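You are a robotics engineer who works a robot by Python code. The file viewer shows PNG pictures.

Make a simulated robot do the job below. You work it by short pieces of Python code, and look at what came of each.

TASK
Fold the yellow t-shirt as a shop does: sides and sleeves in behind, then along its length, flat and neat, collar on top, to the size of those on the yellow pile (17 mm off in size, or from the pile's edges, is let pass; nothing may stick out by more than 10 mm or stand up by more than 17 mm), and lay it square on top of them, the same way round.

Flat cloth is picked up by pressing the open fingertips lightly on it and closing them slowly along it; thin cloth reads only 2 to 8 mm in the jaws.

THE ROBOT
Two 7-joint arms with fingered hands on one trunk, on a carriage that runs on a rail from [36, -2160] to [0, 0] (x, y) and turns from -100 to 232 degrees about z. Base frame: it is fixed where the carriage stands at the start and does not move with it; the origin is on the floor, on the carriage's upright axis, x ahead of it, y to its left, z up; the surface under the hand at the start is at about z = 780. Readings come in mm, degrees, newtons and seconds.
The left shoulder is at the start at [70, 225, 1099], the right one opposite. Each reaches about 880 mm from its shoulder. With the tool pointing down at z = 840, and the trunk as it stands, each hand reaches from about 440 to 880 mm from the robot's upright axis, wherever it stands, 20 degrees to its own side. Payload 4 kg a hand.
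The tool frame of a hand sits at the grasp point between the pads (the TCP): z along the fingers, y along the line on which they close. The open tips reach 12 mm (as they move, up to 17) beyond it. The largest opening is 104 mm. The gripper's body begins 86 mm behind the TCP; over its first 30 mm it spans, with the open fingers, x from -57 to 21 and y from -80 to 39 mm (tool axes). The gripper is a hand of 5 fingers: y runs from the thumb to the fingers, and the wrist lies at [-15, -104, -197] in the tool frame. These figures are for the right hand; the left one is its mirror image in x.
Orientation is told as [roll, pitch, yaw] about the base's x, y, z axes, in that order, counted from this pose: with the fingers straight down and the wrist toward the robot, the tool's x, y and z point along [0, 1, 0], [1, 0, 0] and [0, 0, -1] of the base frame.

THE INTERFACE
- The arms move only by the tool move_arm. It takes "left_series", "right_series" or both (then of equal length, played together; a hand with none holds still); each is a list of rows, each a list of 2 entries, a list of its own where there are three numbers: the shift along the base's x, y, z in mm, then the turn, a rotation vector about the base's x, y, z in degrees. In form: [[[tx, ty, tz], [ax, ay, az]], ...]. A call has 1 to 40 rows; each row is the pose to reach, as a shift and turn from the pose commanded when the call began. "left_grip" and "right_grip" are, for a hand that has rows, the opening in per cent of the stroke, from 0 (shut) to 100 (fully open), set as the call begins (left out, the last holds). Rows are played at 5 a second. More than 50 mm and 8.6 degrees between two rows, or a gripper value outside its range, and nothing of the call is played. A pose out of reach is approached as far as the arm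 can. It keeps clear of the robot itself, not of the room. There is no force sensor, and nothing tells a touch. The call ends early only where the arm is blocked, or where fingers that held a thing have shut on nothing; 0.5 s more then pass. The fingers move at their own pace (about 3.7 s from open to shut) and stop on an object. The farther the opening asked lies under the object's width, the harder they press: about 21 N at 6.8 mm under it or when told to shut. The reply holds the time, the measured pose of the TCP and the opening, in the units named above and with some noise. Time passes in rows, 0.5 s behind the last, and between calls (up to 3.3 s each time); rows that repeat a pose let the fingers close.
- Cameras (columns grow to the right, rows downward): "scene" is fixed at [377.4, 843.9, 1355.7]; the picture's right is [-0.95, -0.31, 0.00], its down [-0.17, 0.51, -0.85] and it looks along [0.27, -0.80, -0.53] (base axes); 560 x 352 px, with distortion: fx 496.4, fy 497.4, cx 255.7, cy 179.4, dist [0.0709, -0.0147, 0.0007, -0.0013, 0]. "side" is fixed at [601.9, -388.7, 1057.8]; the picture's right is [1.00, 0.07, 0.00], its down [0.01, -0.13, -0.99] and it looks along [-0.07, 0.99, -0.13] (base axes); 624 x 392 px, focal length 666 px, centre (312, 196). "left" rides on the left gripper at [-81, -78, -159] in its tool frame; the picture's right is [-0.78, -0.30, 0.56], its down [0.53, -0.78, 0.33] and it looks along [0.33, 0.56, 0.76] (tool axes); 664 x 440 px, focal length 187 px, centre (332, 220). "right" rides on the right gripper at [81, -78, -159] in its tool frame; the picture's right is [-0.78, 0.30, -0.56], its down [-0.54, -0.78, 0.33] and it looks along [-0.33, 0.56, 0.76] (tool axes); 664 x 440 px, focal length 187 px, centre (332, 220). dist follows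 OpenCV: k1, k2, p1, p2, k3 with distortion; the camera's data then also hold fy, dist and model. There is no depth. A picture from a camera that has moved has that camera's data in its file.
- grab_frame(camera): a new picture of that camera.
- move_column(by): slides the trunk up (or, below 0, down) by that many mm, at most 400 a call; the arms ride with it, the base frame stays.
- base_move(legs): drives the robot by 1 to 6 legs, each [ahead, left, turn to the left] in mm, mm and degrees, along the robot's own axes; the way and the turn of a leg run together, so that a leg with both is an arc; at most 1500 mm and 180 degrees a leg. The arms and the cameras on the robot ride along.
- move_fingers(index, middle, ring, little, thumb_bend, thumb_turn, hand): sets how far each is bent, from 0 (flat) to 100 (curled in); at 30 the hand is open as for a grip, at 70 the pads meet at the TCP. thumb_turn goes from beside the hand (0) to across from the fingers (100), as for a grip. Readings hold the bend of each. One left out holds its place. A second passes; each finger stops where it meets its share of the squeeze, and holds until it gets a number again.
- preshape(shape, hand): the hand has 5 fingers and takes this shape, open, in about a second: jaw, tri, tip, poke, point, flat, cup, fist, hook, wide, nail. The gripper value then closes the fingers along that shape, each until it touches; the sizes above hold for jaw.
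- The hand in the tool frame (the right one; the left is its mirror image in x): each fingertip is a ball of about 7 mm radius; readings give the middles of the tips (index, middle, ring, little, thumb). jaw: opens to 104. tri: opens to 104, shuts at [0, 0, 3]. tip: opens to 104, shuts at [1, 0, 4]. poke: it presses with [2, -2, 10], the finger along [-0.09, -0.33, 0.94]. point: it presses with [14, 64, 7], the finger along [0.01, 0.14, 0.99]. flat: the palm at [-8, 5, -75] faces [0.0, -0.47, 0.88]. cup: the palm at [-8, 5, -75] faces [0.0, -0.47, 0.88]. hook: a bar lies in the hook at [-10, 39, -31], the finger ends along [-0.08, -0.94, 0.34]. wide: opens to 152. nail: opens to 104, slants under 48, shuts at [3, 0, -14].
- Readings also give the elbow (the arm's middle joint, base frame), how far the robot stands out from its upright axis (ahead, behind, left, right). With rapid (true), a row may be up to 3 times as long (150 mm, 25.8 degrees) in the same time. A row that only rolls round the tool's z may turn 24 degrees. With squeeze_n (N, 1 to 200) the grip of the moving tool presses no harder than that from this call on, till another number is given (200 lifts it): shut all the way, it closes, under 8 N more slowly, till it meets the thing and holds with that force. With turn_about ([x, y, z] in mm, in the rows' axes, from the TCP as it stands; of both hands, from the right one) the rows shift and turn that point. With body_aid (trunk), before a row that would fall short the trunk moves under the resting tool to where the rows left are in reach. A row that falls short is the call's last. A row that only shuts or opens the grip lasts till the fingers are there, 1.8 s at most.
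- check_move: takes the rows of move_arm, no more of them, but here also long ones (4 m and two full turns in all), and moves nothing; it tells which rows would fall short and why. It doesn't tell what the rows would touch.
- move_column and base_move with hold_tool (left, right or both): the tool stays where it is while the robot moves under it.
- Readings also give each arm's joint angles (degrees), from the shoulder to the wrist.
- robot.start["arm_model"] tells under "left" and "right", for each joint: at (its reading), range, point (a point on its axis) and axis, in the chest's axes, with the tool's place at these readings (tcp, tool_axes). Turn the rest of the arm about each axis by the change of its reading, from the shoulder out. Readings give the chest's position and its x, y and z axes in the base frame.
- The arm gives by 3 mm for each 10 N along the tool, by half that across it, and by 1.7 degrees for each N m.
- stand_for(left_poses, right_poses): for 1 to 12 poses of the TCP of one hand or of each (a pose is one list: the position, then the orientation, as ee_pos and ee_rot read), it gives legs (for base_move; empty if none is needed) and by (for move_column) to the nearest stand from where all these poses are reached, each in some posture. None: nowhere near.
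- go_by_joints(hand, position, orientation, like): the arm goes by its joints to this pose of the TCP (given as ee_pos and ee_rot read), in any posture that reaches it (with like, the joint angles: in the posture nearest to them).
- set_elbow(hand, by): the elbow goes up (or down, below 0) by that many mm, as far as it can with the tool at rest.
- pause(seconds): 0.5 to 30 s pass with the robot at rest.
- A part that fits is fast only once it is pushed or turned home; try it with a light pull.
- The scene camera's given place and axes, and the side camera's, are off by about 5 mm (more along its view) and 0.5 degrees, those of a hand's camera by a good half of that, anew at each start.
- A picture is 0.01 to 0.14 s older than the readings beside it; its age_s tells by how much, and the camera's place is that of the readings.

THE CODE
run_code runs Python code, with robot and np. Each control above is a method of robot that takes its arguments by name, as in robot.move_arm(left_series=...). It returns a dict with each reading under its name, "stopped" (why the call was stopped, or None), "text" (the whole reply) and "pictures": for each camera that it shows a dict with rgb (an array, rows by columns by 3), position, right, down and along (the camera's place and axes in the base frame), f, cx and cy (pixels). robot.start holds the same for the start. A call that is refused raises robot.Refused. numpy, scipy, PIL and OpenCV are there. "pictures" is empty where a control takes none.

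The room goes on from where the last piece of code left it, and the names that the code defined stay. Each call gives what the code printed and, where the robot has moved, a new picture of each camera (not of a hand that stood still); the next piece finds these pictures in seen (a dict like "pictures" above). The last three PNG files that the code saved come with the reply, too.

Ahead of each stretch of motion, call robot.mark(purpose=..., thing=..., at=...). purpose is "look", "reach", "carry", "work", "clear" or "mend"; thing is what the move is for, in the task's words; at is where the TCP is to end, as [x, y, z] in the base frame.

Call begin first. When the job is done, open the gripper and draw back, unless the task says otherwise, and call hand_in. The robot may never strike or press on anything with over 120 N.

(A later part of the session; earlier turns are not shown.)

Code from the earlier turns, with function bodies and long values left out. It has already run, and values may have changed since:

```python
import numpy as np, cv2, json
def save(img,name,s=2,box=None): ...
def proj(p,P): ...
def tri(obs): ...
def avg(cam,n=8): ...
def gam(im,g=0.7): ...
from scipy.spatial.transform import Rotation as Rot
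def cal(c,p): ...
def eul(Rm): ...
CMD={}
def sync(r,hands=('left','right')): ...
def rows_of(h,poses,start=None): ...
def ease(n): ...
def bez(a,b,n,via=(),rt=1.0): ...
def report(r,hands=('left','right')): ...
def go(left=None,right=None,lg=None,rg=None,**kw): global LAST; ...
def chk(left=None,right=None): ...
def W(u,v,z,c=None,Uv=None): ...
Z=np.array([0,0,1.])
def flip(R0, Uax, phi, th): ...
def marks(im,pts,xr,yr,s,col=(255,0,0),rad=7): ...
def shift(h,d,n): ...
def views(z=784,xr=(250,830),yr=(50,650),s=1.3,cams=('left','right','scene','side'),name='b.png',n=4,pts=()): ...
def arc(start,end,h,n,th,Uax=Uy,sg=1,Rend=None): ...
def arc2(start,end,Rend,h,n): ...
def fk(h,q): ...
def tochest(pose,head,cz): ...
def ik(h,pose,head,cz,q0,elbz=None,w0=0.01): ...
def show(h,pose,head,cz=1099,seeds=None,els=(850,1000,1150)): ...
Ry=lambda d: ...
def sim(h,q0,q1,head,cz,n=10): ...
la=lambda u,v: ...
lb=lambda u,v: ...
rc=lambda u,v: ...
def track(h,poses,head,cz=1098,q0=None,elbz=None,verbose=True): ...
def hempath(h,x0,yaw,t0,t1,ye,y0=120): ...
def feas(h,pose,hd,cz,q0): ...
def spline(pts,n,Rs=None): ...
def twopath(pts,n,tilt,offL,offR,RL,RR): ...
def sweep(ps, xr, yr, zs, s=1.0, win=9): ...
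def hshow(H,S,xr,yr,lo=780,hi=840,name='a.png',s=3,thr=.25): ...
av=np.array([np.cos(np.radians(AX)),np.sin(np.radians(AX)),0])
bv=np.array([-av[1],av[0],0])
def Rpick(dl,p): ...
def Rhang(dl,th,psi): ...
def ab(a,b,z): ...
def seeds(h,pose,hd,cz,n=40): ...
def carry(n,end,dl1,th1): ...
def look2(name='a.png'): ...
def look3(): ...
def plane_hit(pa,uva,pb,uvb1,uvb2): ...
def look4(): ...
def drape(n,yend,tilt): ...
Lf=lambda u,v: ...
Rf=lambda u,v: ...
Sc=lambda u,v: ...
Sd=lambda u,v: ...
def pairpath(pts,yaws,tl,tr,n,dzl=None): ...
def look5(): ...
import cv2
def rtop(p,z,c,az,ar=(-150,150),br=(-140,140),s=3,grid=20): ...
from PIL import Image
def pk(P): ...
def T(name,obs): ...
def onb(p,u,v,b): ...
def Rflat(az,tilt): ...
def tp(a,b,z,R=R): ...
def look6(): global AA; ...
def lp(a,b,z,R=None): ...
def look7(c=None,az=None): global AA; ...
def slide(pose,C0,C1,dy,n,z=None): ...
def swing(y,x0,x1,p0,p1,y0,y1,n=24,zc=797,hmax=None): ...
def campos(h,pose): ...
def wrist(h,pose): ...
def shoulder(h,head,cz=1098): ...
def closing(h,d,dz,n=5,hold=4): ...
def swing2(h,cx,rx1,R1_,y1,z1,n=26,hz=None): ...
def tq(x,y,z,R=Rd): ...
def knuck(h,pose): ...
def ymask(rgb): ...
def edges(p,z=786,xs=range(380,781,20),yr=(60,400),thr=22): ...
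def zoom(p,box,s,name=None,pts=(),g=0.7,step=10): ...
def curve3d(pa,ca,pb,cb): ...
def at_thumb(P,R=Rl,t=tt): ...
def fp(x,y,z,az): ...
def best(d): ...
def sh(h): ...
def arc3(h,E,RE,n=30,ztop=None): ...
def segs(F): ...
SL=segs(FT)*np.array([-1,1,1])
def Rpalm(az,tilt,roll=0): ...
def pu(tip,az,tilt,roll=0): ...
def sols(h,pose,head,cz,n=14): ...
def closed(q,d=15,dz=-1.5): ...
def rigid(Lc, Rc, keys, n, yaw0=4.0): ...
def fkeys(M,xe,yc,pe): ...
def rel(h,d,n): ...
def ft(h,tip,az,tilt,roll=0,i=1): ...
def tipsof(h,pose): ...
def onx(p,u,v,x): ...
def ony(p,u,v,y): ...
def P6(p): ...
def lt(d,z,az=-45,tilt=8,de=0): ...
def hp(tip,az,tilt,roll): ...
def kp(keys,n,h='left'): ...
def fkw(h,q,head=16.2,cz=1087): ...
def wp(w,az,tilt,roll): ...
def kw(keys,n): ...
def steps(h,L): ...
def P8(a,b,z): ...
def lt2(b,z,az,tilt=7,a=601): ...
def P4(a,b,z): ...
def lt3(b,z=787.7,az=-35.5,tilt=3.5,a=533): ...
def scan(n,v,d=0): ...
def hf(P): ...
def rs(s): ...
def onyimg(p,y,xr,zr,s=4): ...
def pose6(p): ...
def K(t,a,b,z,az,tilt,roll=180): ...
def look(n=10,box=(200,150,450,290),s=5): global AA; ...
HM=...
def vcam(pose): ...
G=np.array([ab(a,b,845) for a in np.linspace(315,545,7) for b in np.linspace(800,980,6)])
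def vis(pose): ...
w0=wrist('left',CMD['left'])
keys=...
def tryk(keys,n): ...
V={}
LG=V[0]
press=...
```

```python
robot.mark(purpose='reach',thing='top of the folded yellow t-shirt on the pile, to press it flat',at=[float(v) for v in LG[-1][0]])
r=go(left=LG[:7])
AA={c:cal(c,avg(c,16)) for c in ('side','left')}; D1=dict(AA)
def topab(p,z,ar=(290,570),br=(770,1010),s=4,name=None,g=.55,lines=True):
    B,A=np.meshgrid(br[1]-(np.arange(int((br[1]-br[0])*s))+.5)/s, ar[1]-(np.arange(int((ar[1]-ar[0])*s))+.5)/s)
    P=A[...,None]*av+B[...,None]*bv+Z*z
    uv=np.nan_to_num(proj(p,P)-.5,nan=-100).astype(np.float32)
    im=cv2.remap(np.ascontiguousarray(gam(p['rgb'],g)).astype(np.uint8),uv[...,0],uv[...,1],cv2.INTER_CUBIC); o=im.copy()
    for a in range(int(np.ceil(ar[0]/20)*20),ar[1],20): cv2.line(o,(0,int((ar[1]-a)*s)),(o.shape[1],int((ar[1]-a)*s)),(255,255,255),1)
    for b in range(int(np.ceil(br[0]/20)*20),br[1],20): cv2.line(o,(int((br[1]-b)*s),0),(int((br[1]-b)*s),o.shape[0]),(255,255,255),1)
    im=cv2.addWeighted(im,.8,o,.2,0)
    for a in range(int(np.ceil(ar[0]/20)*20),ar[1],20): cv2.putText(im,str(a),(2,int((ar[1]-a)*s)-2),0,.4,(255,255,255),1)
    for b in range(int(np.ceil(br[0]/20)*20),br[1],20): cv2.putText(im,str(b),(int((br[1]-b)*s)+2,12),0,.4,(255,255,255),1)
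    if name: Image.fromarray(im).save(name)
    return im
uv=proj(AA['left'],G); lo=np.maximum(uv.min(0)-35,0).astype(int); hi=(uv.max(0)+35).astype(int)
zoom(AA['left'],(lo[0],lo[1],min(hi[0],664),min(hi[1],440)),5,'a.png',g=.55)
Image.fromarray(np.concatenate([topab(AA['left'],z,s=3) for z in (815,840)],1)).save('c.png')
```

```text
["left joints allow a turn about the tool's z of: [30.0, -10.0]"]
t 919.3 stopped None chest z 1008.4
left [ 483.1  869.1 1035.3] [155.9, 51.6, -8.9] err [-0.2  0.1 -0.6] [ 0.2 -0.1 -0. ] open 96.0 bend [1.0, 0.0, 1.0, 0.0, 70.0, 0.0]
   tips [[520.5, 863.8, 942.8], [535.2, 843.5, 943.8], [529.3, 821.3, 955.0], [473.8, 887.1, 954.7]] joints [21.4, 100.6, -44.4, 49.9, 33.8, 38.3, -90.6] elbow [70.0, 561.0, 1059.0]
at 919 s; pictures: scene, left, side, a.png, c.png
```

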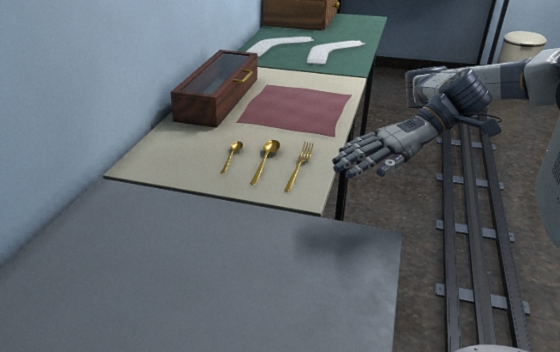

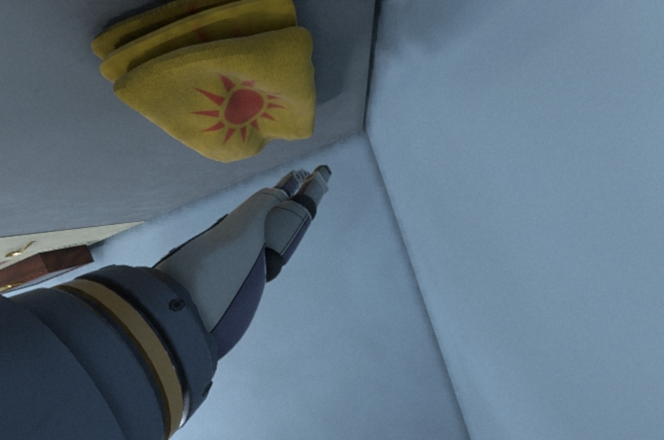

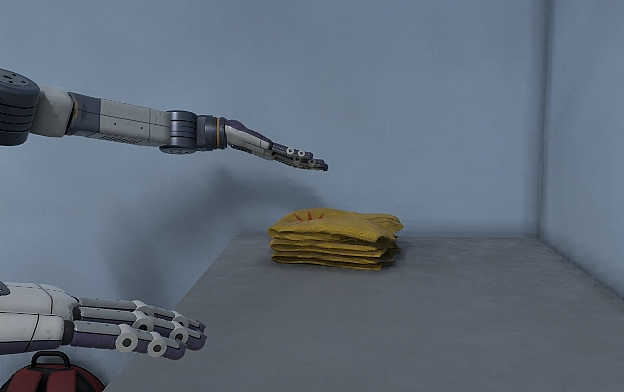

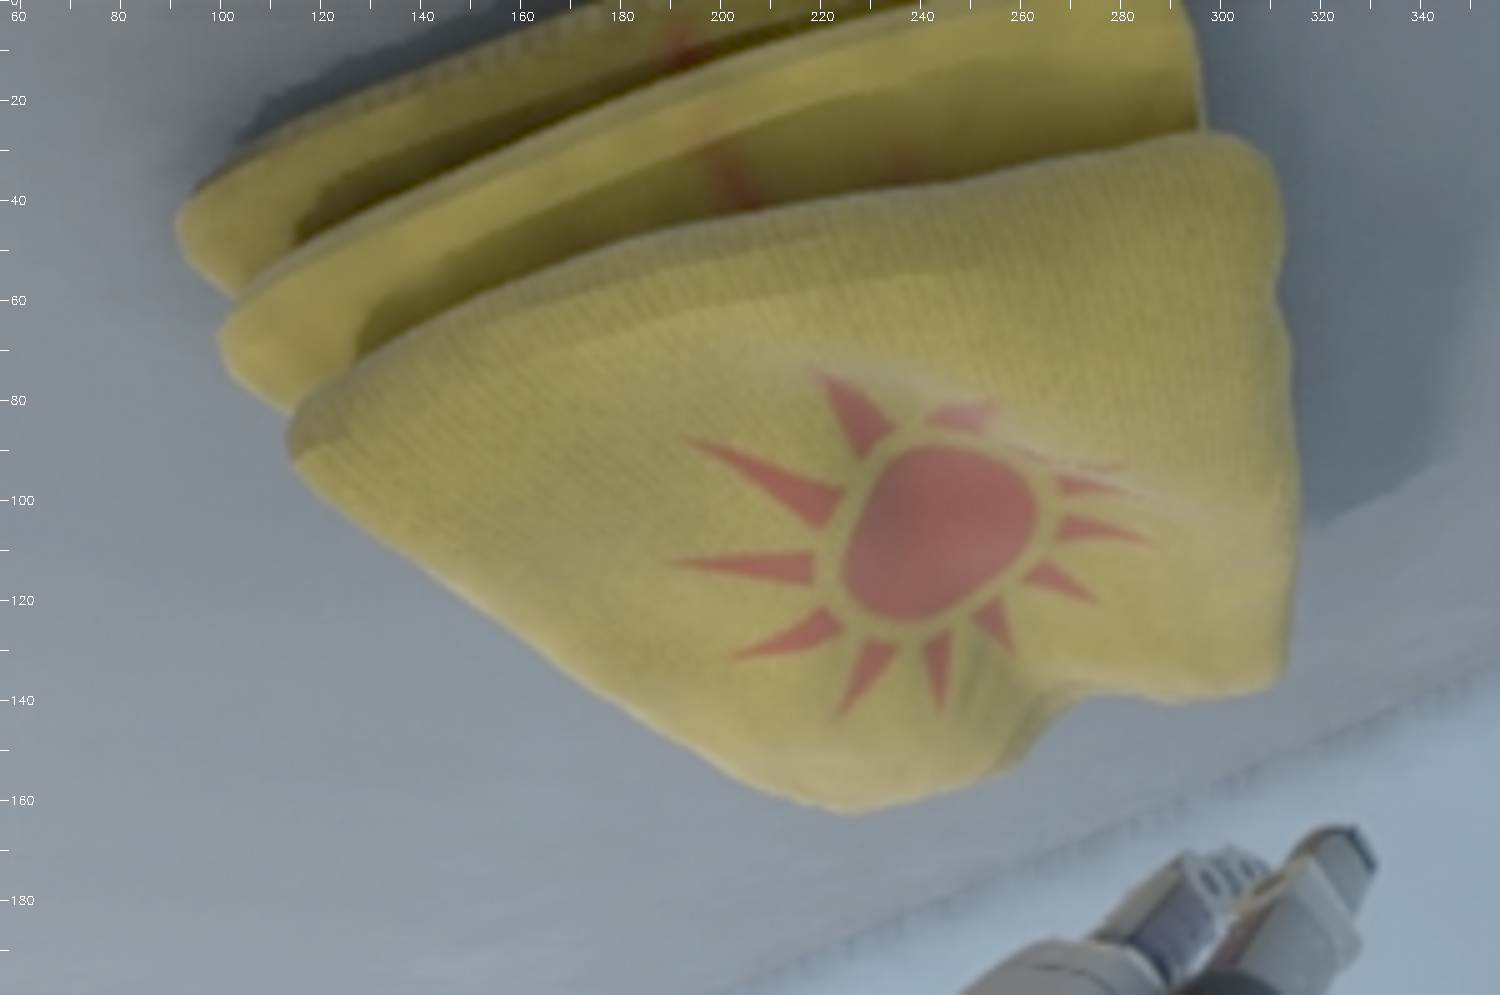

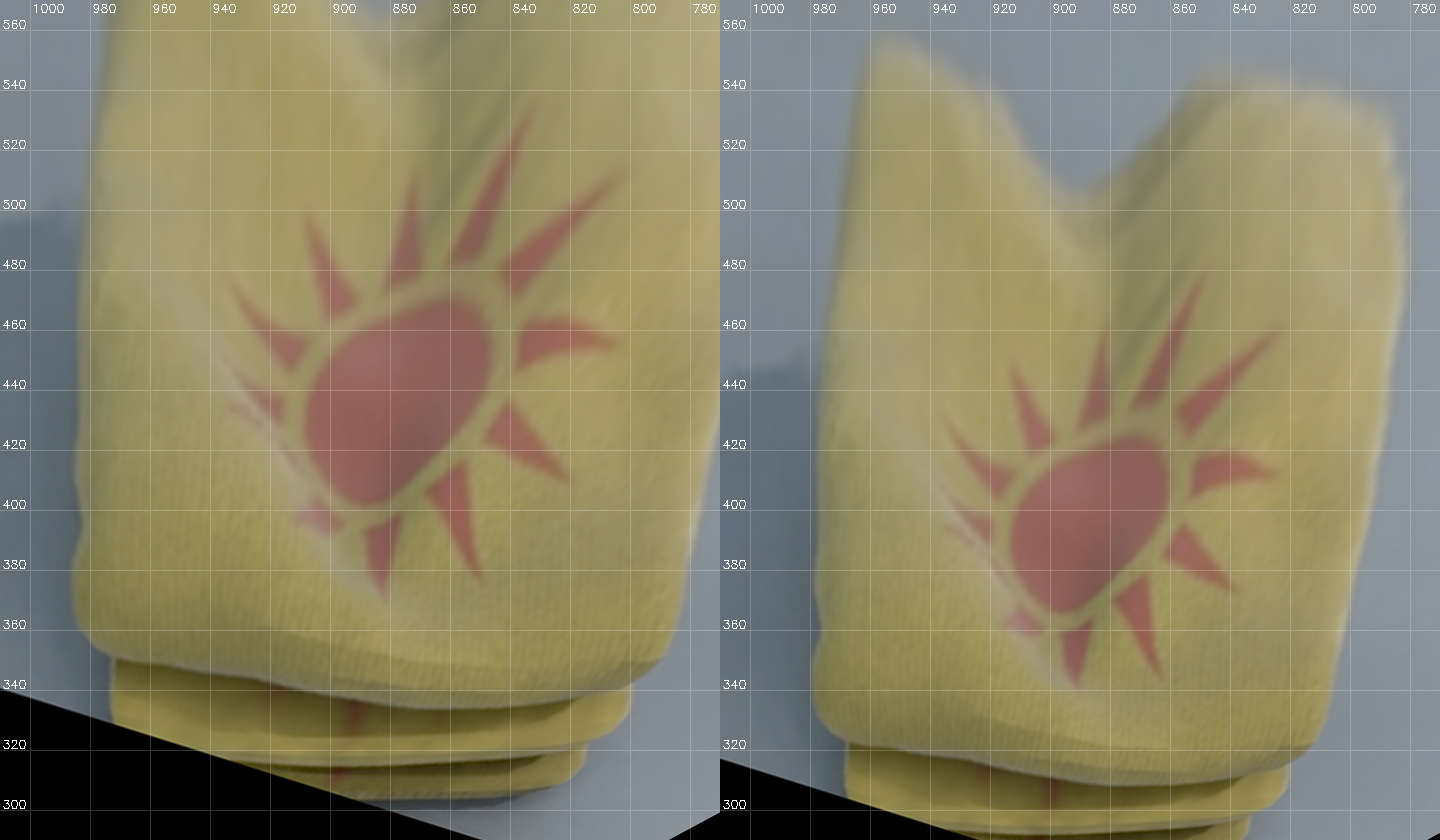

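```python
r=robot.set_elbow(hand='left',by=-130); LAST=r
print(r['text'].split('\n')[0],r['stopped'],r['left_joint angles'],r['left_elbow'],r['left_ee_pos'],r['left_ee_rot'],CMD['left'][0])
sync(r,['left'])
c=chk(LG[8::2]+press)
```

```text
clock: 922.9 None [141.9, 98.2, -126.5, 50.2, -26.5, 37.1, -61.6] [64.0, 563.0, 974.0] [483.5, 868.2, 1035.5] [155.9, 51.7, -9.0] [ 483.28474082  868.97358112 1035.9047373 ]
left hand would fall short: row 13, 15, 16 (row 13: joint 1 at its end (1 is at the shoulder); short by 90.0 mm and 277.0 degrees; another posture of the arm reaches the last pose; with body_aid the robot looks for a place from which the rows are in reach)
left fingertips at the last pose, as now bent (base frame): [[508.0, 895.0, 840.0], [492.0, 913.0, 839.0], [466.0, 911.0, 840.0], [437.0, 896.0, 842.0], [519.0, 842.0, 842.0]]
at 923 s; pictures: scene, side
```

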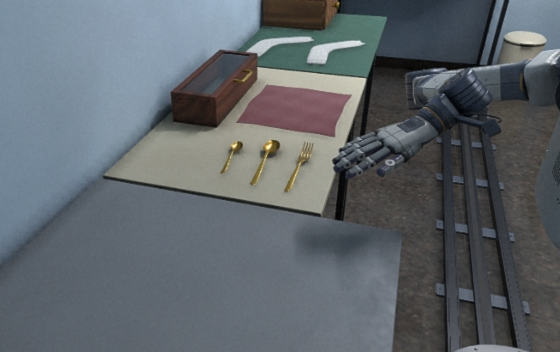

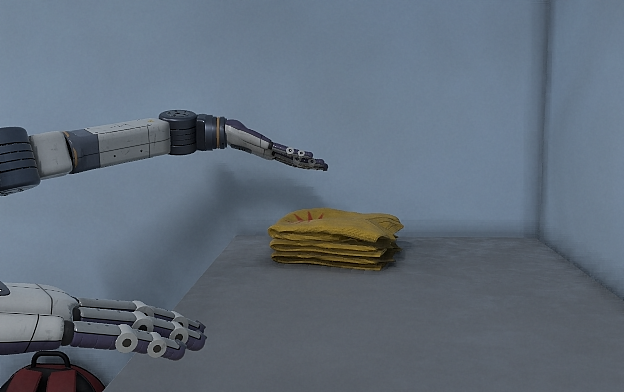

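```python
Mx=CMD['left'][1]@Rflat(0,0).T
a0=Rot.from_matrix(Mx).as_euler('ZYX',degrees=True); w0=wrist('left',CMD['left']); print(a0,w0)
res=[]
for w1 in [(340,770,1040),(340,770,1080),(350,730,1060),(360,760,1000),(300,740,1100)]:
  for w2 in [(390,720,1060),(420,680,1060),(360,690,1090)]:
    for r1 in (130,100):
        keys=[[0,*w0,*a0],[(a0[2]-r1)/7,*w1,10,20,r1],[16,*w2,28,22,55],[26,385,690,1065,50,25,0]]
        L=kw(keys,26); t=robot.check_move(left_series=rows_of('left',L+press))['text'].split('\n')[0]
        res.append((w1,w2,r1,t[:110])); print(res[-1])
```

```text
[  3.39567791  24.81689347 163.81003557] [ 270.47081168  806.63350808 1009.45903233]
((340, 770, 1040), (390, 720, 1060), 130, 'left hand would fall short: row 27, 29, 30 (row 27: joint 1 at its end (1 is at the shoulder); short by 93.0 m')
((340, 770, 1040), (390, 720, 1060), 100, 'left hand would fall short: row 26, 27, 29, 30 (row 26: joint 2, 7 at its end (1 is at the shoulder); short by')
((340, 770, 1040), (420, 680, 1060), 130, 'left hand would fall short: row 27, 28, 29, 30 (row 27: joint 1 at its end (1 is at the shoulder); short by 93')
((340, 770, 1040), (420, 680, 1060), 100, 'left hand would fall short: row 26, 27, 29, 30 (row 26: joint 2, 7 at its end (1 is at the shoulder); short by')
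((340, 770, 1040), (360, 690, 1090), 130, 'left hand would fall short: row 27, 29, 30 (row 27: joint 1 at its end (1 is at the shoulder); short by 93.0 m')
((340, 770, 1040), (360, 690, 1090), 100, 'left hand would fall short: row 26, 27, 29, 30 (row 26: joint 2, 7 at its end (1 is at the shoulder); short by')
((340, 770, 1080), (390, 720, 1060), 130, 'left hand would fall short: row 27, 29, 30 (row 27: joint 1 at its end (1 is at the shoulder); short by 93.0 m')
((340, 770, 1080), (390, 720, 1060), 100, 'left hand would fall short: row 27, 29, 30 (row 27: joint 1 at its end (1 is at the shoulder); short by 93.0 m')
((340, 770, 1080), (420, 680, 1060), 130, 'left hand would fall short: row 27, 29, 30 (row 27: joint 1 at its end (1 is at the shoulder); short by 93.0 m')
((340, 770, 1080), (420, 680, 1060), 100, 'left hand would fall short: row 26, 27, 29, 30 (row 26: joint 2, 7 at its end (1 is at the shoulder); short by')
((340, 770, 1080), (360, 690, 1090), 130, 'left hand would fall short: row 27, 29, 30 (row 27: joint 1 at its end (1 is at the shoulder); short by 93.0 m')
((340, 770, 1080), (360, 690, 1090), 100, 'left hand would fall short: row 26, 27, 29, 30 (row 26: joint 2, 7 at its end (1 is at the shoulder); short by')
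((350, 730, 1060), (390, 720, 1060), 130, 'left hand would fall short: row 27, 28, 29, 30 (row 27: joint 1 at its end (1 is at the shoulder); short by 93')
((350, 730, 1060), (390, 720, 1060), 100, 'left hand would fall short: row 27, 29, 30 (row 27: joint 1 at its end (1 is at the shoulder); short by 93.0 m')
((350, 730, 1060), (420, 680, 1060), 130, 'left hand would fall short: row 27, 28, 29, 30 (row 27: joint 1 at its end (1 is at the shoulder); short by 93')
((350, 730, 1060), (420, 680, 1060), 100, 'left hand would fall short: row 27, 29, 30 (row 27: joint 1 at its end (1 is at the shoulder); short by 93.0 m')
((350, 730, 1060), (360, 690, 1090), 130, 'left hand would fall short: row 27, 29, 30 (row 27: joint 1 at its end (1 is at the shoulder); short by 93.0 m')
((350, 730, 1060), (360, 690, 1090), 100, 'left hand would fall short: row 27, 29, 30 (row 27: joint 1 at its end (1 is at the shoulder); short by 93.0 m')
((360, 760, 1000), (390, 720, 1060), 130, 'left hand would fall short: row 27, 28, 29, 30 (row 27: joint 1 at its end (1 is at the shoulder); short by 93')
((360, 760, 1000), (390, 720, 1060), 100, 'left hand would fall short: row 26, 27, 29, 30 (row 26: joint 2 at its end (1 is at the shoulder); short by 7.')
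((360, 760, 1000), (420, 680, 1060), 130, 'left hand would fall short: row 27, 28, 29, 30 (row 27: joint 1 at its end (1 is at the shoulder); short by 93')
((360, 760, 1000), (420, 680, 1060), 100, 'left hand would fall short: row 26, 27, 29, 30 (row 26: joint 2, 7 at its end (1 is at the shoulder); short by')
((360, 760, 1000), (360, 690, 1090), 130, 'left hand would fall short: row 27, 29, 30 (row 27: joint 1 at its end (1 is at the shoulder); short by 93.0 m')
((360, 760, 1000), (360, 690, 1090), 100, 'left hand would fall short: row 27, 29, 30 (row 27: joint 1 at its end (1 is at the shoulder); short by 93.0 m')
((300, 740, 1100), (390, 720, 1060), 130, 'left hand would fall short: row 27, 28, 29, 30 (row 27: joint 1 at its end (1 is at the shoulder); short by 93')
((300, 740, 1100), (390, 720, 1060), 100, 'left hand would fall short: row 26, 27, 29, 30 (row 26: joint 2 at its end (1 is at the shoulder); short by 8.')
((300, 740, 1100), (420, 680, 1060), 130, 'left hand would fall short: row 27, 28, 29, 30 (row 27: joint 1 at its end (1 is at the shoulder); short by 93')
((300, 740, 1100), (420, 680, 1060), 100, 'left hand would fall short: row 27, 29, 30 (row 27: joint 1 at its end (1 is at the shoulder); short by 93.0 m')
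((300, 740, 1100), (360, 690, 1090), 130, 'left hand would fall short: row 27, 29, 30 (row 27: joint 1 at its end (1 is at the shoulder); short by 93.0 m')
((300, 740, 1100), (360, 690, 1090), 100, 'left hand would fall short: row 26, 27, 29, 30 (row 26: joint 2, 7 at its end (1 is at the shoulder); short by')
at 923 s; pictures: scene, side
```

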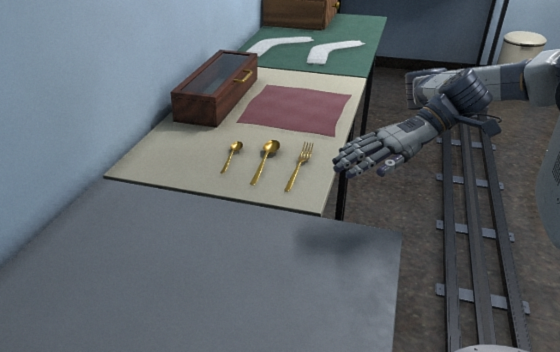

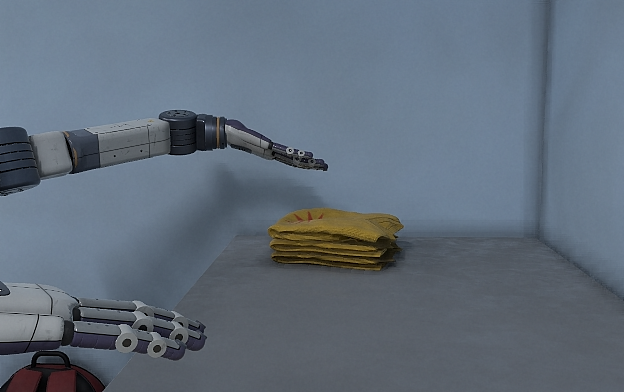

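```python
H=wp((385,700,1075),45,22,0); print(tipsof('left',H)[1],vcam(H)['position'].round(),vis(H))
qc=np.array(LAST['left_joint angles'])
sols=[]
for q0 in ([130,70,-120,60,-26,30,80],[110,70,-100,60,-26,30,80],[90,60,-70,60,-26,30,60],[60,55,-30,60,-26,30,60],[140,75,-120,60,30,-30,40],[40,50,0,60,60,-30,40],[120,70,-110,60,-60,10,100]):
    q,e,el=ik('left',H,-0.5,1008,np.array(q0,float),None); print(q.round(),round(e,1),el.round()); sols.append(q)
```

```text
[548.4 858.9 921.3] [ 474.  653. 1040.] 0.88
[ 135.   73. -147.   37.  -63.   56.  172.] 49.1 [ 164.  546. 1074.]
[  45.   53.   31.   66. -164.   87.  172.] 9.1 [226. 501. 882.]
[-31. 137. -42.  67.  11.  20. 158.] 0.0 [ 211.  464. 1206.]
[-31. 137. -41.  67.   9.  20. 160.] 0.0 [ 209.  465. 1206.]
[ 135.   89. -124.   67.   68.  -61.   26.] 0.0 [ 100.  564. 1017.]
[ 27.  84.  -6.  67.  60. -67.  23.] 0.0 [110. 562. 983.]
[ 135.   73. -147.   37.  -63.   56.  172.] 49.1 [ 164.  546. 1074.]
at 923 s; pictures: none, as the robot has not moved
```

```python
def simj(qa,qb,n=20,verbose=False):
    zmin=1e9;ymax=0;out=[]
    for s in np.linspace(0,1,n+1):
        (p,R),el=fkw('left',qa+(qb-qa)*s,-0.5,1008)
        P=np.vstack([p+SL@R.T,p+R@np.array([-95,-78,-159.]),wrist('left',(p,R))])
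        over=(P[:,0]>420)
        zmin=min(zmin,P[over,2].min() if over.any() else 1e9); ymax=max(ymax,P[:,1].max())
        if verbose: print(round(s,2),P[1].round(),P[-2].round(),P[-1].round(),el.round())
    return round(zmin),round(ymax)
print(fkw('left',qc,-0.5,1008)[0][0],CMD['left'][0])
cand=[]
for H in (wp((385,700,1075),45,22,0),wp((350,740,1075),30,20,0)):
  for q0,ez in [([135,75,-115,67,60,-60,30],1080),([120,65,-100,67,40,-60,30],1130),([40,70,-10,67,60,-67,23],910),([30,55,0,67,80,-67,23],850),([135,85,-124,67,68,-61,26],1030)]:
    q,e,el=ik('left',H,-0.5,1008,np.array(q0,float),ez); print(q.round(),round(e,1),el.round(),simj(qc,q)); cand.append((H,q))
    o=track('left',press,-0.5,cz=1008,q0=q,verbose=False); print('     ',[(round(e,1),qq[[0,1,5,6]].round().astype(int).tolist()) for qq,e,el in o])
```

```text
[ 483.88154794  867.59776974 1036.45446668] [ 483.5  868.2 1035.5]
[ 157.   88. -147.   67.   70.  -60.   27.] 0.1 [  99.  564. 1022.] (921, 919)
      [(np.float64(0.0), [126, 88, -33, 86]), (np.float64(0.0), [109, 70, -34, 97]), (np.float64(0.0), [93, 53, -39, 91]), (np.float64(0.0), [108, 75, 12, 101]), (np.float64(0.0), [111, 82, 19, 101]), (np.float64(0.0), [120, 87, -50, 95])]
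[ 157.   88. -147.   67.   70.  -60.   27.] 0.1 [  99.  564. 1022.] (921, 919)
      [(np.float64(0.0), [126, 88, -33, 86]), (np.float64(0.0), [109, 70, -34, 97]), (np.float64(0.0), [93, 53, -39, 91]), (np.float64(0.0), [108, 75, 12, 101]), (np.float64(0.0), [111, 82, 19, 101]), (np.float64(0.0), [120, 87, -50, 95])]
[ 32.  68.  15.  67.  38. -80.  11.] 0.0 [157. 541. 915.] (921, 919)
      [(np.float64(0.0), [13, 52, -50, 25]), (np.float64(0.0), [33, 48, -49, 32]), (np.float64(0.0), [57, 41, -47, 50]), (np.float64(0.0), [37, 49, -49, -38]), (np.float64(0.0), [31, 54, -53, -46]), (np.float64(0.0), [31, 33, -55, 16])]
[ 43.  55.  27.  67.  18. -87.  -2.] 0.0 [214. 508. 883.] (921, 919)
      [(np.float64(0.0), [24, 41, -52, 7]), (np.float64(0.0), [39, 39, -48, 18]), (np.float64(0.0), [58, 37, -45, 45]), (np.float64(0.0), [42, 45, -53, -44]), (np.float64(0.0), [37, 50, -57, -51]), (np.float64(0.0), [39, 27, -52, 5])]
[ 139.   89. -128.   67.   69.  -61.   26.] 0.0 [ 100.  564. 1018.] (921, 925)
      [(np.float64(0.0), [119, 88, -33, 85]), (np.float64(0.0), [107, 72, -35, 95]), (np.float64(0.0), [92, 53, -40, 90]), (np.float64(0.0), [108, 75, 12, 101]), (np.float64(0.0), [111, 82, 19, 101]), (np.float64(0.0), [120, 87, -50, 95])]
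[ 119.   91. -105.   61.   83.  -57.   -0.] 0.0 [  89.  565. 1010.] (929, 946)
      [(np.float64(0.0), [100, 89, -34, 84]), (np.float64(0.0), [95, 74, -38, 88]), (np.float64(0.0), [87, 55, -43, 86]), (np.float64(0.0), [108, 75, 12, 101]), (np.float64(0.0), [111, 82, 19, 101]), (np.float64(0.0), [120, 87, -50, 95])]
[ 96.  91. -83.  61.  83. -56.  -0.] 0.0 [  89.  565. 1012.] (929, 947)
      [(np.float64(0.0), [78, 89, -34, 83]), (np.float64(0.0), [79, 76, -40, 82]), (np.float64(0.0), [80, 56, -46, 81]), (np.float64(0.0), [44, 77, -20, -26]), (np.float64(0.0), [26, 82, -22, -49]), (np.float64(16.0), [-66, 146, 13, 54])]
[ 32.  68.  23.  61.  48. -78. -11.] 0.0 [153. 542. 916.] (929, 919)
      [(np.float64(0.0), [18, 46, -51, 16]), (np.float64(0.0), [36, 43, -49, 25]), (np.float64(0.0), [57, 39, -46, 47]), (np.float64(0.0), [39, 47, -51, -41]), (np.float64(0.0), [34, 52, -55, -49]), (np.float64(0.0), [35, 30, -54, 11])]
[ 43.  59.  32.  61.  30. -85. -20.] 0.0 [201. 519. 896.] (929, 919)
      [(np.float64(0.0), [28, 38, -52, 2]), (np.float64(0.0), [41, 36, -47, 14]), (np.float64(0.0), [58, 36, -44, 43]), (np.float64(0.0), [44, 44, -54, -46]), (np.float64(0.0), [39, 49, -58, -52]), (np.float64(0.0), [40, 27, -51, 3])]
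[ 132.   91. -117.   61.   82.  -57.   -0.] 0.0 [  89.  565. 1009.] (929, 944)
      [(np.float64(0.0), [111, 88, -34, 84]), (np.float64(0.0), [102, 73, -36, 92]), (np.float64(0.0), [90, 54, -41, 88]), (np.float64(0.0), [108, 75, 12, 101]), (np.float64(0.0), [111, 82, 19, 101]), (np.float64(0.0), [120, 87, -50, 95])]
at 923 s; pictures: none, as the robot has not moved
```

```python
H,q=cand[3]; print(simj(qc,q,10,True))
robot.mark(purpose='reach',thing='top of the folded yellow t-shirt on the pile, to press it flat',at=[float(v) for v in H[0]])
r=robot.go_by_joints(hand='left',position=[float(v) for v in H[0]],orientation=[float(v) for v in eul(H[1])],like=[float(v) for v in q]); LAST=r; CMD['left']=H
report(r,['left'])
AA={c:cal(c,avg(c,16)) for c in ('side','left')}; D2=dict(AA)
def zl(name='a.png',s=5):
    uv=proj(AA['left'],G); uv=uv[np.isfinite(uv).all(1)]; lo=np.maximum(uv.min(0)-35,0).astype(int); hi=(uv.max(0)+35).astype(int)
    box=(lo[0],lo[1],min(hi[0],664),min(hi[1],440)); s=int(max(2,min(7,1400//(box[2]-box[0]))))
    zoom(AA['left'],box,s,name,g=.55)
zl()
Image.fromarray(np.concatenate([topab(AA['left'],z,s=3) for z in (815,840)],1)).save('c.png')
```

```text
0.0 [536. 841. 947.] [297. 919. 984.] [ 271.  806. 1010.] [ 64. 563. 975.]
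0.1 [ 558.  857. 1068.] [ 309.  905. 1044.] [ 291.  791. 1075.] [  76.  565. 1000.]
0.2 [ 575.  855. 1173.] [ 337.  877. 1087.] [ 318.  767. 1128.] [  95.  564. 1018.]
0.3 [ 586.  844. 1253.] [ 374.  840. 1113.] [ 348.  737. 1168.] [ 118.  561. 1029.]
0.4 [ 594.  835. 1301.] [ 416.  796. 1124.] [ 375.  708. 1193.] [ 143.  557. 1031.]
0.5 [ 599.  836. 1314.] [ 455.  748. 1123.] [ 398.  682. 1205.] [ 167.  551. 1025.]
0.6 [ 603.  846. 1290.] [ 486.  702. 1116.] [ 415.  665. 1204.] [ 189.  544. 1009.]
0.7 [ 605.  860. 1232.] [ 506.  664. 1103.] [ 424.  658. 1189.] [207. 536. 986.]
0.8 [ 601.  872. 1144.] [ 513.  640. 1088.] [ 423.  663. 1163.] [218. 528. 956.]
0.9 [ 583.  873. 1036.] [ 506.  633. 1068.] [ 411.  678. 1125.] [221. 518. 921.]
1.0 [548. 859. 921.] [ 484.  644. 1040.] [ 385.  700. 1075.] [214. 508. 883.]
(921, 919)
t 928.1 stopped None chest z 1007.8
left [484.7 778.3 890.6] [0.0, -6.3, 45.1] err [ 0.3  0.1 -0.4] [-0.1  0.1  0.1] open 96.0 bend [1.0, 0.0, 1.0, 0.0, 70.0, 0.0]
   tips [[558.5, 835.5, 926.2], [550.3, 858.8, 921.4], [526.6, 867.4, 925.0], [550.2, 785.5, 943.4]] joints [42.5, 55.8, 26.5, 66.7, 19.3, -86.6, -0.8] elbow [211.0, 510.0, 885.0]
at 928 s; pictures: scene, left, side, a.png, c.png
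```

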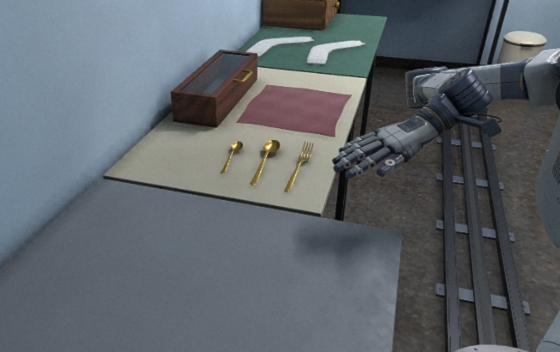

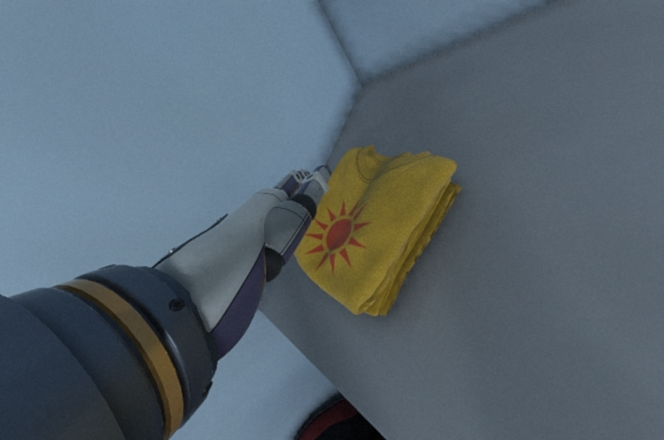

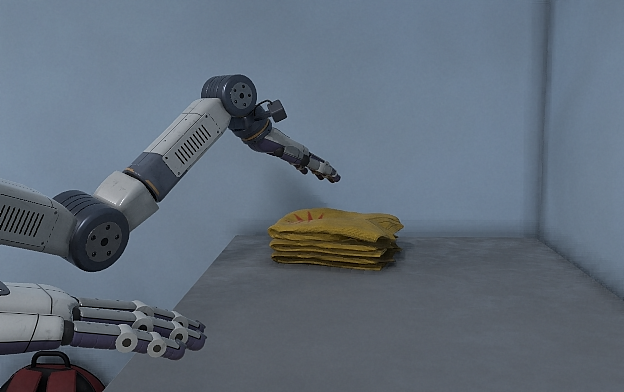

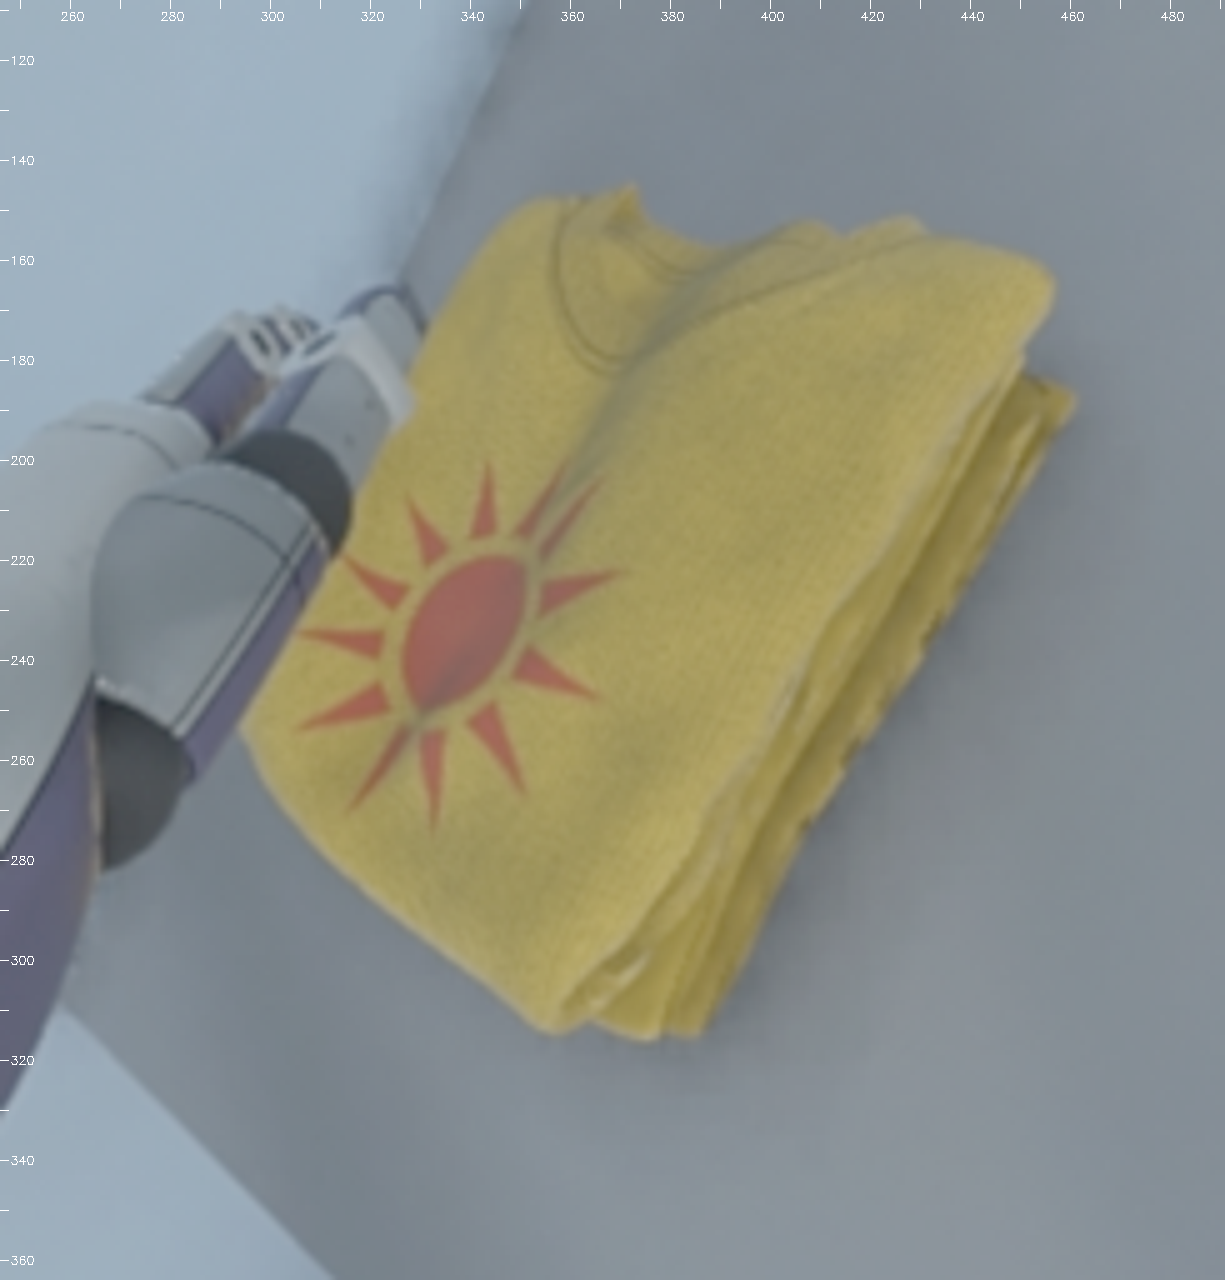

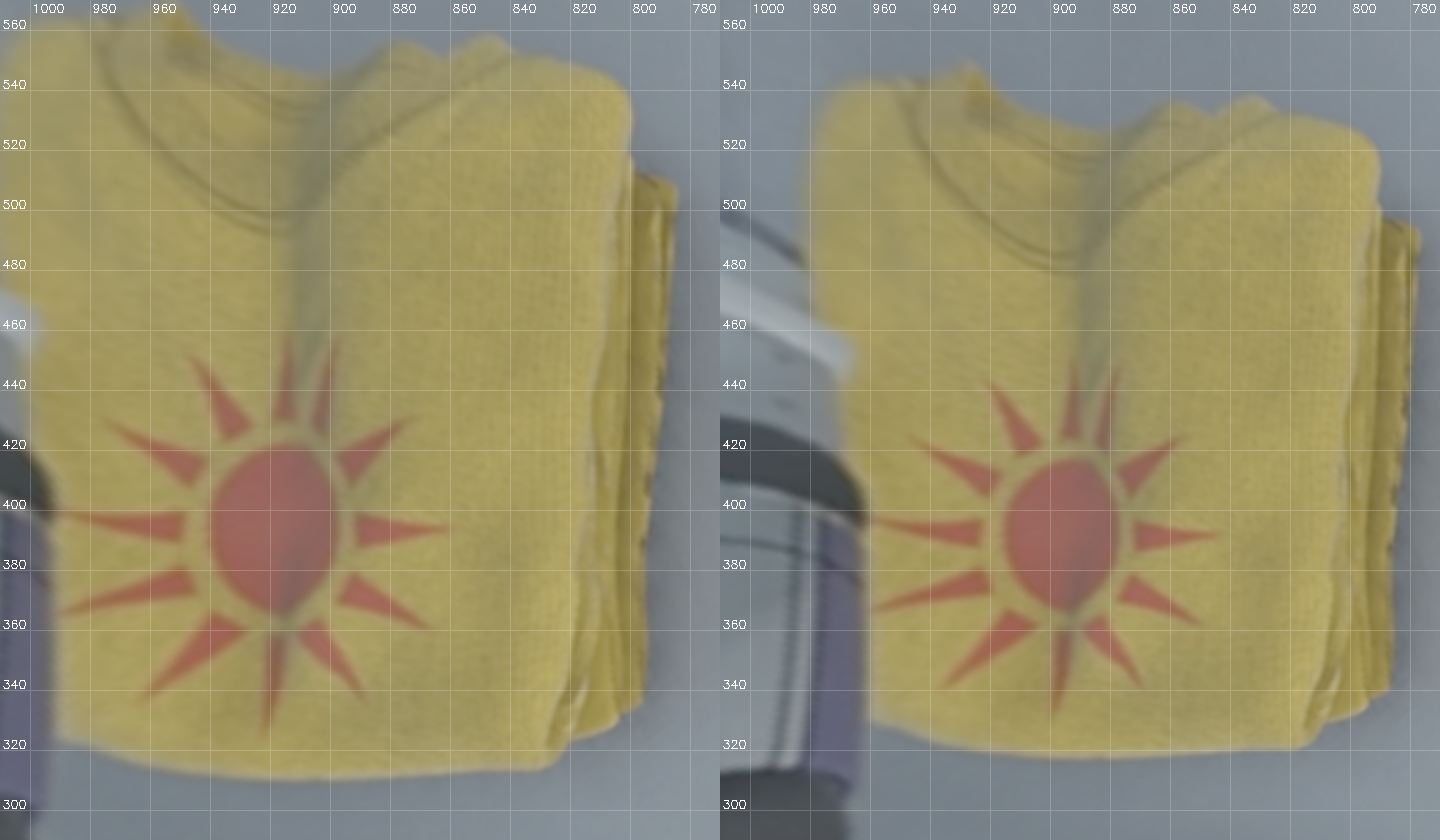

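```python
p1,p2,sd=D1['left'],D2['left'],D2['side']
def AB(P): return np.round([P@av,P@bv,P[2]],1)
pairs={'sun':((243,106),(339,234)),'ray nose':((217,73),(315,271)),'ray r1':((192,87),(333,275)),'ray r2':((188,112.5),(351.5,268)),'ray r3':((202,132),(367,248)),'ray r4':((222.5,144.5),(372,222)),
'ray c1':((244.5,144),(368,202)),'ray c2':((259,132),(359,200)),'ray l1':((276.5,121),(343.5,199)),'ray l2':((288,109),(327,206)),'ray l3':((285,100),(313,218))}
for k,(a,b) in pairs.items():
    P,e=tri([(p1,*a),(p2,*b)]); print(k,AB(P),e)
print('R nose corner',*[(AB(P),e) for P,e in [tri([(p1,114,90),(p2,357,313),(sd,268.5,230)])]])
print('R shoulder',*[(AB(P),e) for P,e in [tri([(p2,456.5,165),(sd,375,241)])]])
print('R tip',*[(AB(P),e) for P,e in [tri([(p2,428,151),(sd,395.5,239.5)])]])
print('L tip',*[(AB(P),e) for P,e in [tri([(p2,373,144.5),(sd,403.7,226.5)])]])
print('neck',*[(AB(P),e) for P,e in [tri([(p2,369,182),(sd,365,219.5)])]])
print('pile top R nose',*[(AB(P),e) for P,e in [tri([(p1,100,68),(p2,376,315),(sd,269.5,245)])]])
print('pile low R nose',*[(AB(P),e) for P,e in [tri([(p1,91,44),(p2,386,314),(sd,271.5,256)])]])
for u,v in [(300,210),(325,208),(350,212),(380,213.5)]: print(u,[AB(ony(sd,u,v,y)).tolist() for y in (850,880)])
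Hh,Sc=sweep([p1,p2],(420,700),(700,930),np.arange(815,872,1.5),s=1.0,win=14); hshow(Hh,Sc,(420,700),(700,930),815,870,'a.png',s=4,thr=.3)
```

```text
sun [391.  890.1 842.3] [array([1.6, 1. ]), array([0.7, 1.1])]
ray nose [331.  892.5 846.6] [array([1.2, 0.7]), array([0.3, 0.6])]
ray r1 [340.4 864.8 843. ] [array([1.7, 0.8]), array([0.4, 0.9])]
ray r2 [361.1 842.3 847.8] [array([1.3, 0.5]), array([0.3, 0.8])]
ray r3 [390.6 833.7 852.8] [array([0.7, 0.3]), array([0.3, 0.5])]
ray r4 [419.7 839.3 860.2] [array([0.8, 0.4]), array([0.4, 0.8])]
ray c1 [442.8 859.9 859. ] [array([0.7, 0.4]), array([0.4, 0.7])]
ray c2 [446.4 884.8 848.3] [array([0.4, 0.3]), array([0.2, 0.4])]
ray l1 [442.2 915.2 845. ] [array([0.8, 0.7]), array([0.5, 0.7])]
ray l2 [422.2 937.4 846.4] [array([1.4, 1.2]), array([0.8, 1.1])]
ray l3 [393.1 939.7 853.8] [array([3.5, 3.1]), array([1.7, 2.5])]
R nose corner (array([322.5, 814.2, 839.9]), [array([3.1, 1.6]), array([-0.,  1.]), array([-0.3,  0.4])])
R shoulder (array([518.3, 791.3, 836.1]), [array([0. , 3.6]), array([ 1.8, -1.5])])
R tip (array([545.9, 836.8, 829. ]), [array([0.1, 0.9]), array([ 0.5, -0.5])])
L tip (array([551.9, 929.3, 835.5]), [array([0.1, 0.7]), array([ 0.4, -0.5])])
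neck (array([480.9, 887.6, 849.8]), [array([-0.2, -3.1]), array([-1.9,  1.4])])
pile top R nose (array([327.9, 805.4, 814.9]), [array([1.3, 1.1]), array([-0.5,  1.2]), array([0.5, 0.4])])
pile low R nose (array([331.3, 804.3, 794.1]), [array([3. , 3.5]), array([-1.3,  1.3]), array([0.3, 1.2])])
300 [[356.4, 912.7, 862.3], [349.2, 942.0, 857.5]]
325 [[403.4, 919.7, 866.5], [397.4, 949.2, 861.8]]
350 [[450.2, 926.7, 859.2], [445.2, 956.3, 854.4]]
380 [[506.0, 935.1, 856.8], [502.4, 964.9, 851.9]]
at 928 s; pictures: a.png
```

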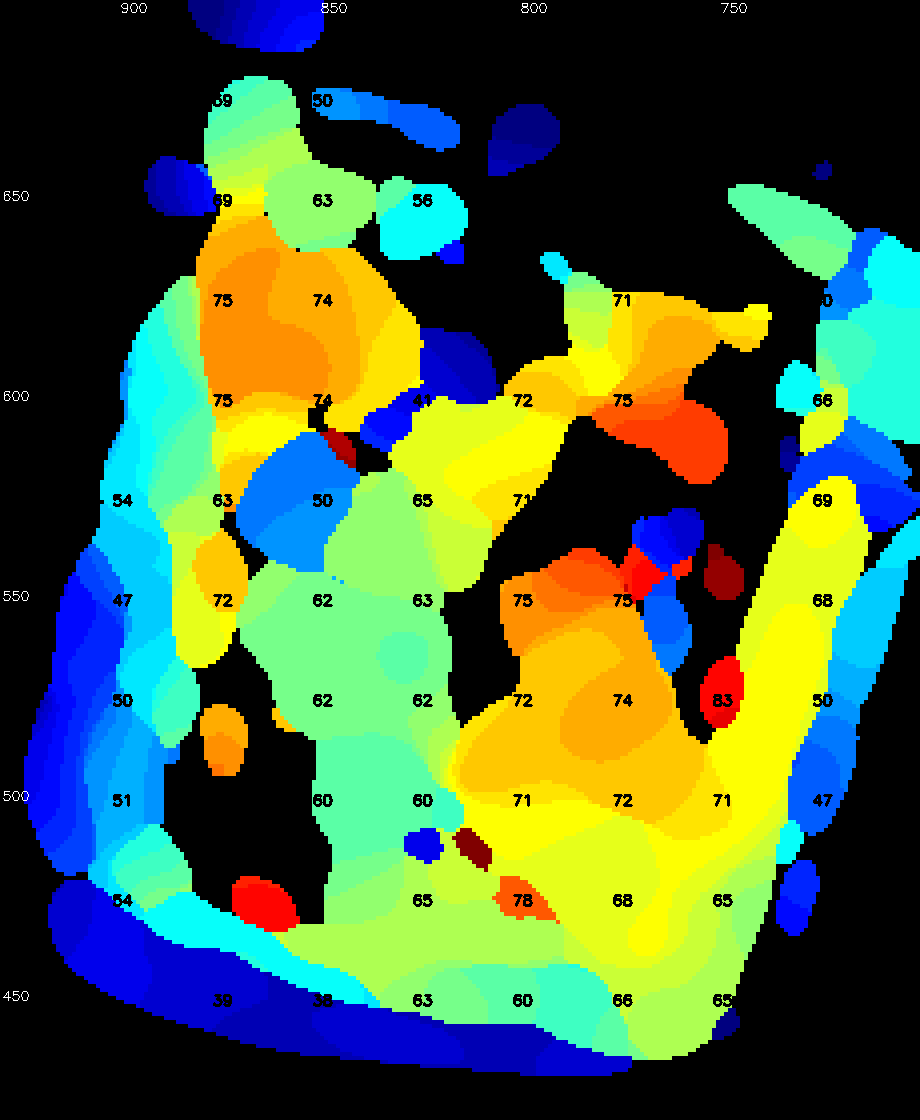

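```python
t0=tipsof('left',H)[1]
LH=kp([[0,*t0,45,22,0],K(6,424,968,893,74,8,0),K(9,424,975,866,80,3.5,0),K(14,424,975,841,80,2.6,0)],14); LH+=LH[-1:]
print(steps('left',LH)); o=track('left',LH[::3],-0.5,cz=1008)
c=chk(LH)
if 'every row is in reach' in c['text']:
    robot.mark(purpose='work',thing='folded yellow t-shirt on the pile, pressed flat',at=[float(v) for v in LH[-1][0]])
    r=go(left=LH)
    AA={c:cal(c,avg(c,10)) for c in ('side','left')}
    zoom(AA['side'],(250,160,420,280),8,'b.png',g=.55); save(gam(AA['left']['rgb']),'a.png',2)
```

```text
(np.float64(16.1), np.float64(7.0))
0 [498 781 884] hd 0 [ 42  54  25  68  13 -83   6] err 0.0 marg 31 5 el [217 502 874]
1 [534 794 858] hd 0 [ 43  48  19  65  -4 -74  26] err 0.0 marg 40 5 el [240 481 860]
2 [554 808 828] hd 0 [ 46  45  13  57 -18 -68  41] err 0.0 marg 47 5 el [257 468 857]
3 [560 814 798] hd 0 [ 45  44  11  51 -24 -64  50] err 0.0 marg 49 3 el [261 461 852]
4 [560 814 782] hd 0 [ 44  43  11  51 -25 -62  52] err 0.0 marg 48 3 el [258 459 846]
every row is in reach
left fingertips at the last pose, as now bent (base frame): [[585.0, 887.0, 843.0], [565.0, 902.0, 842.0], [541.0, 896.0, 843.0], [515.0, 875.0, 845.0], [606.0, 837.0, 845.0]]
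["left joints allow a turn about the tool's z of: [90.0, -30.0]"]
t 931.6 stopped None chest z 1007.9
left [560.5 813.8 780.4] [0.2, -26.1, 79.7] err [ 0.4 -0.7  1.9] [ 0.2  0.1 -0.2] open 96.0 bend [0.0, 0.0, 0.0, 0.0, 32.0, 0.0]
   tips [[585.7, 885.5, 845.2], [565.9, 901.0, 844.4], [542.5, 895.5, 844.6], [606.3, 835.5, 848.5]] joints [43.9, 43.1, 11.3, 50.6, -25.8, -61.5, 51.9] elbow [258.0, 458.0, 844.0]
at 933 s; pictures: scene, left, side, b.png, a.png
```

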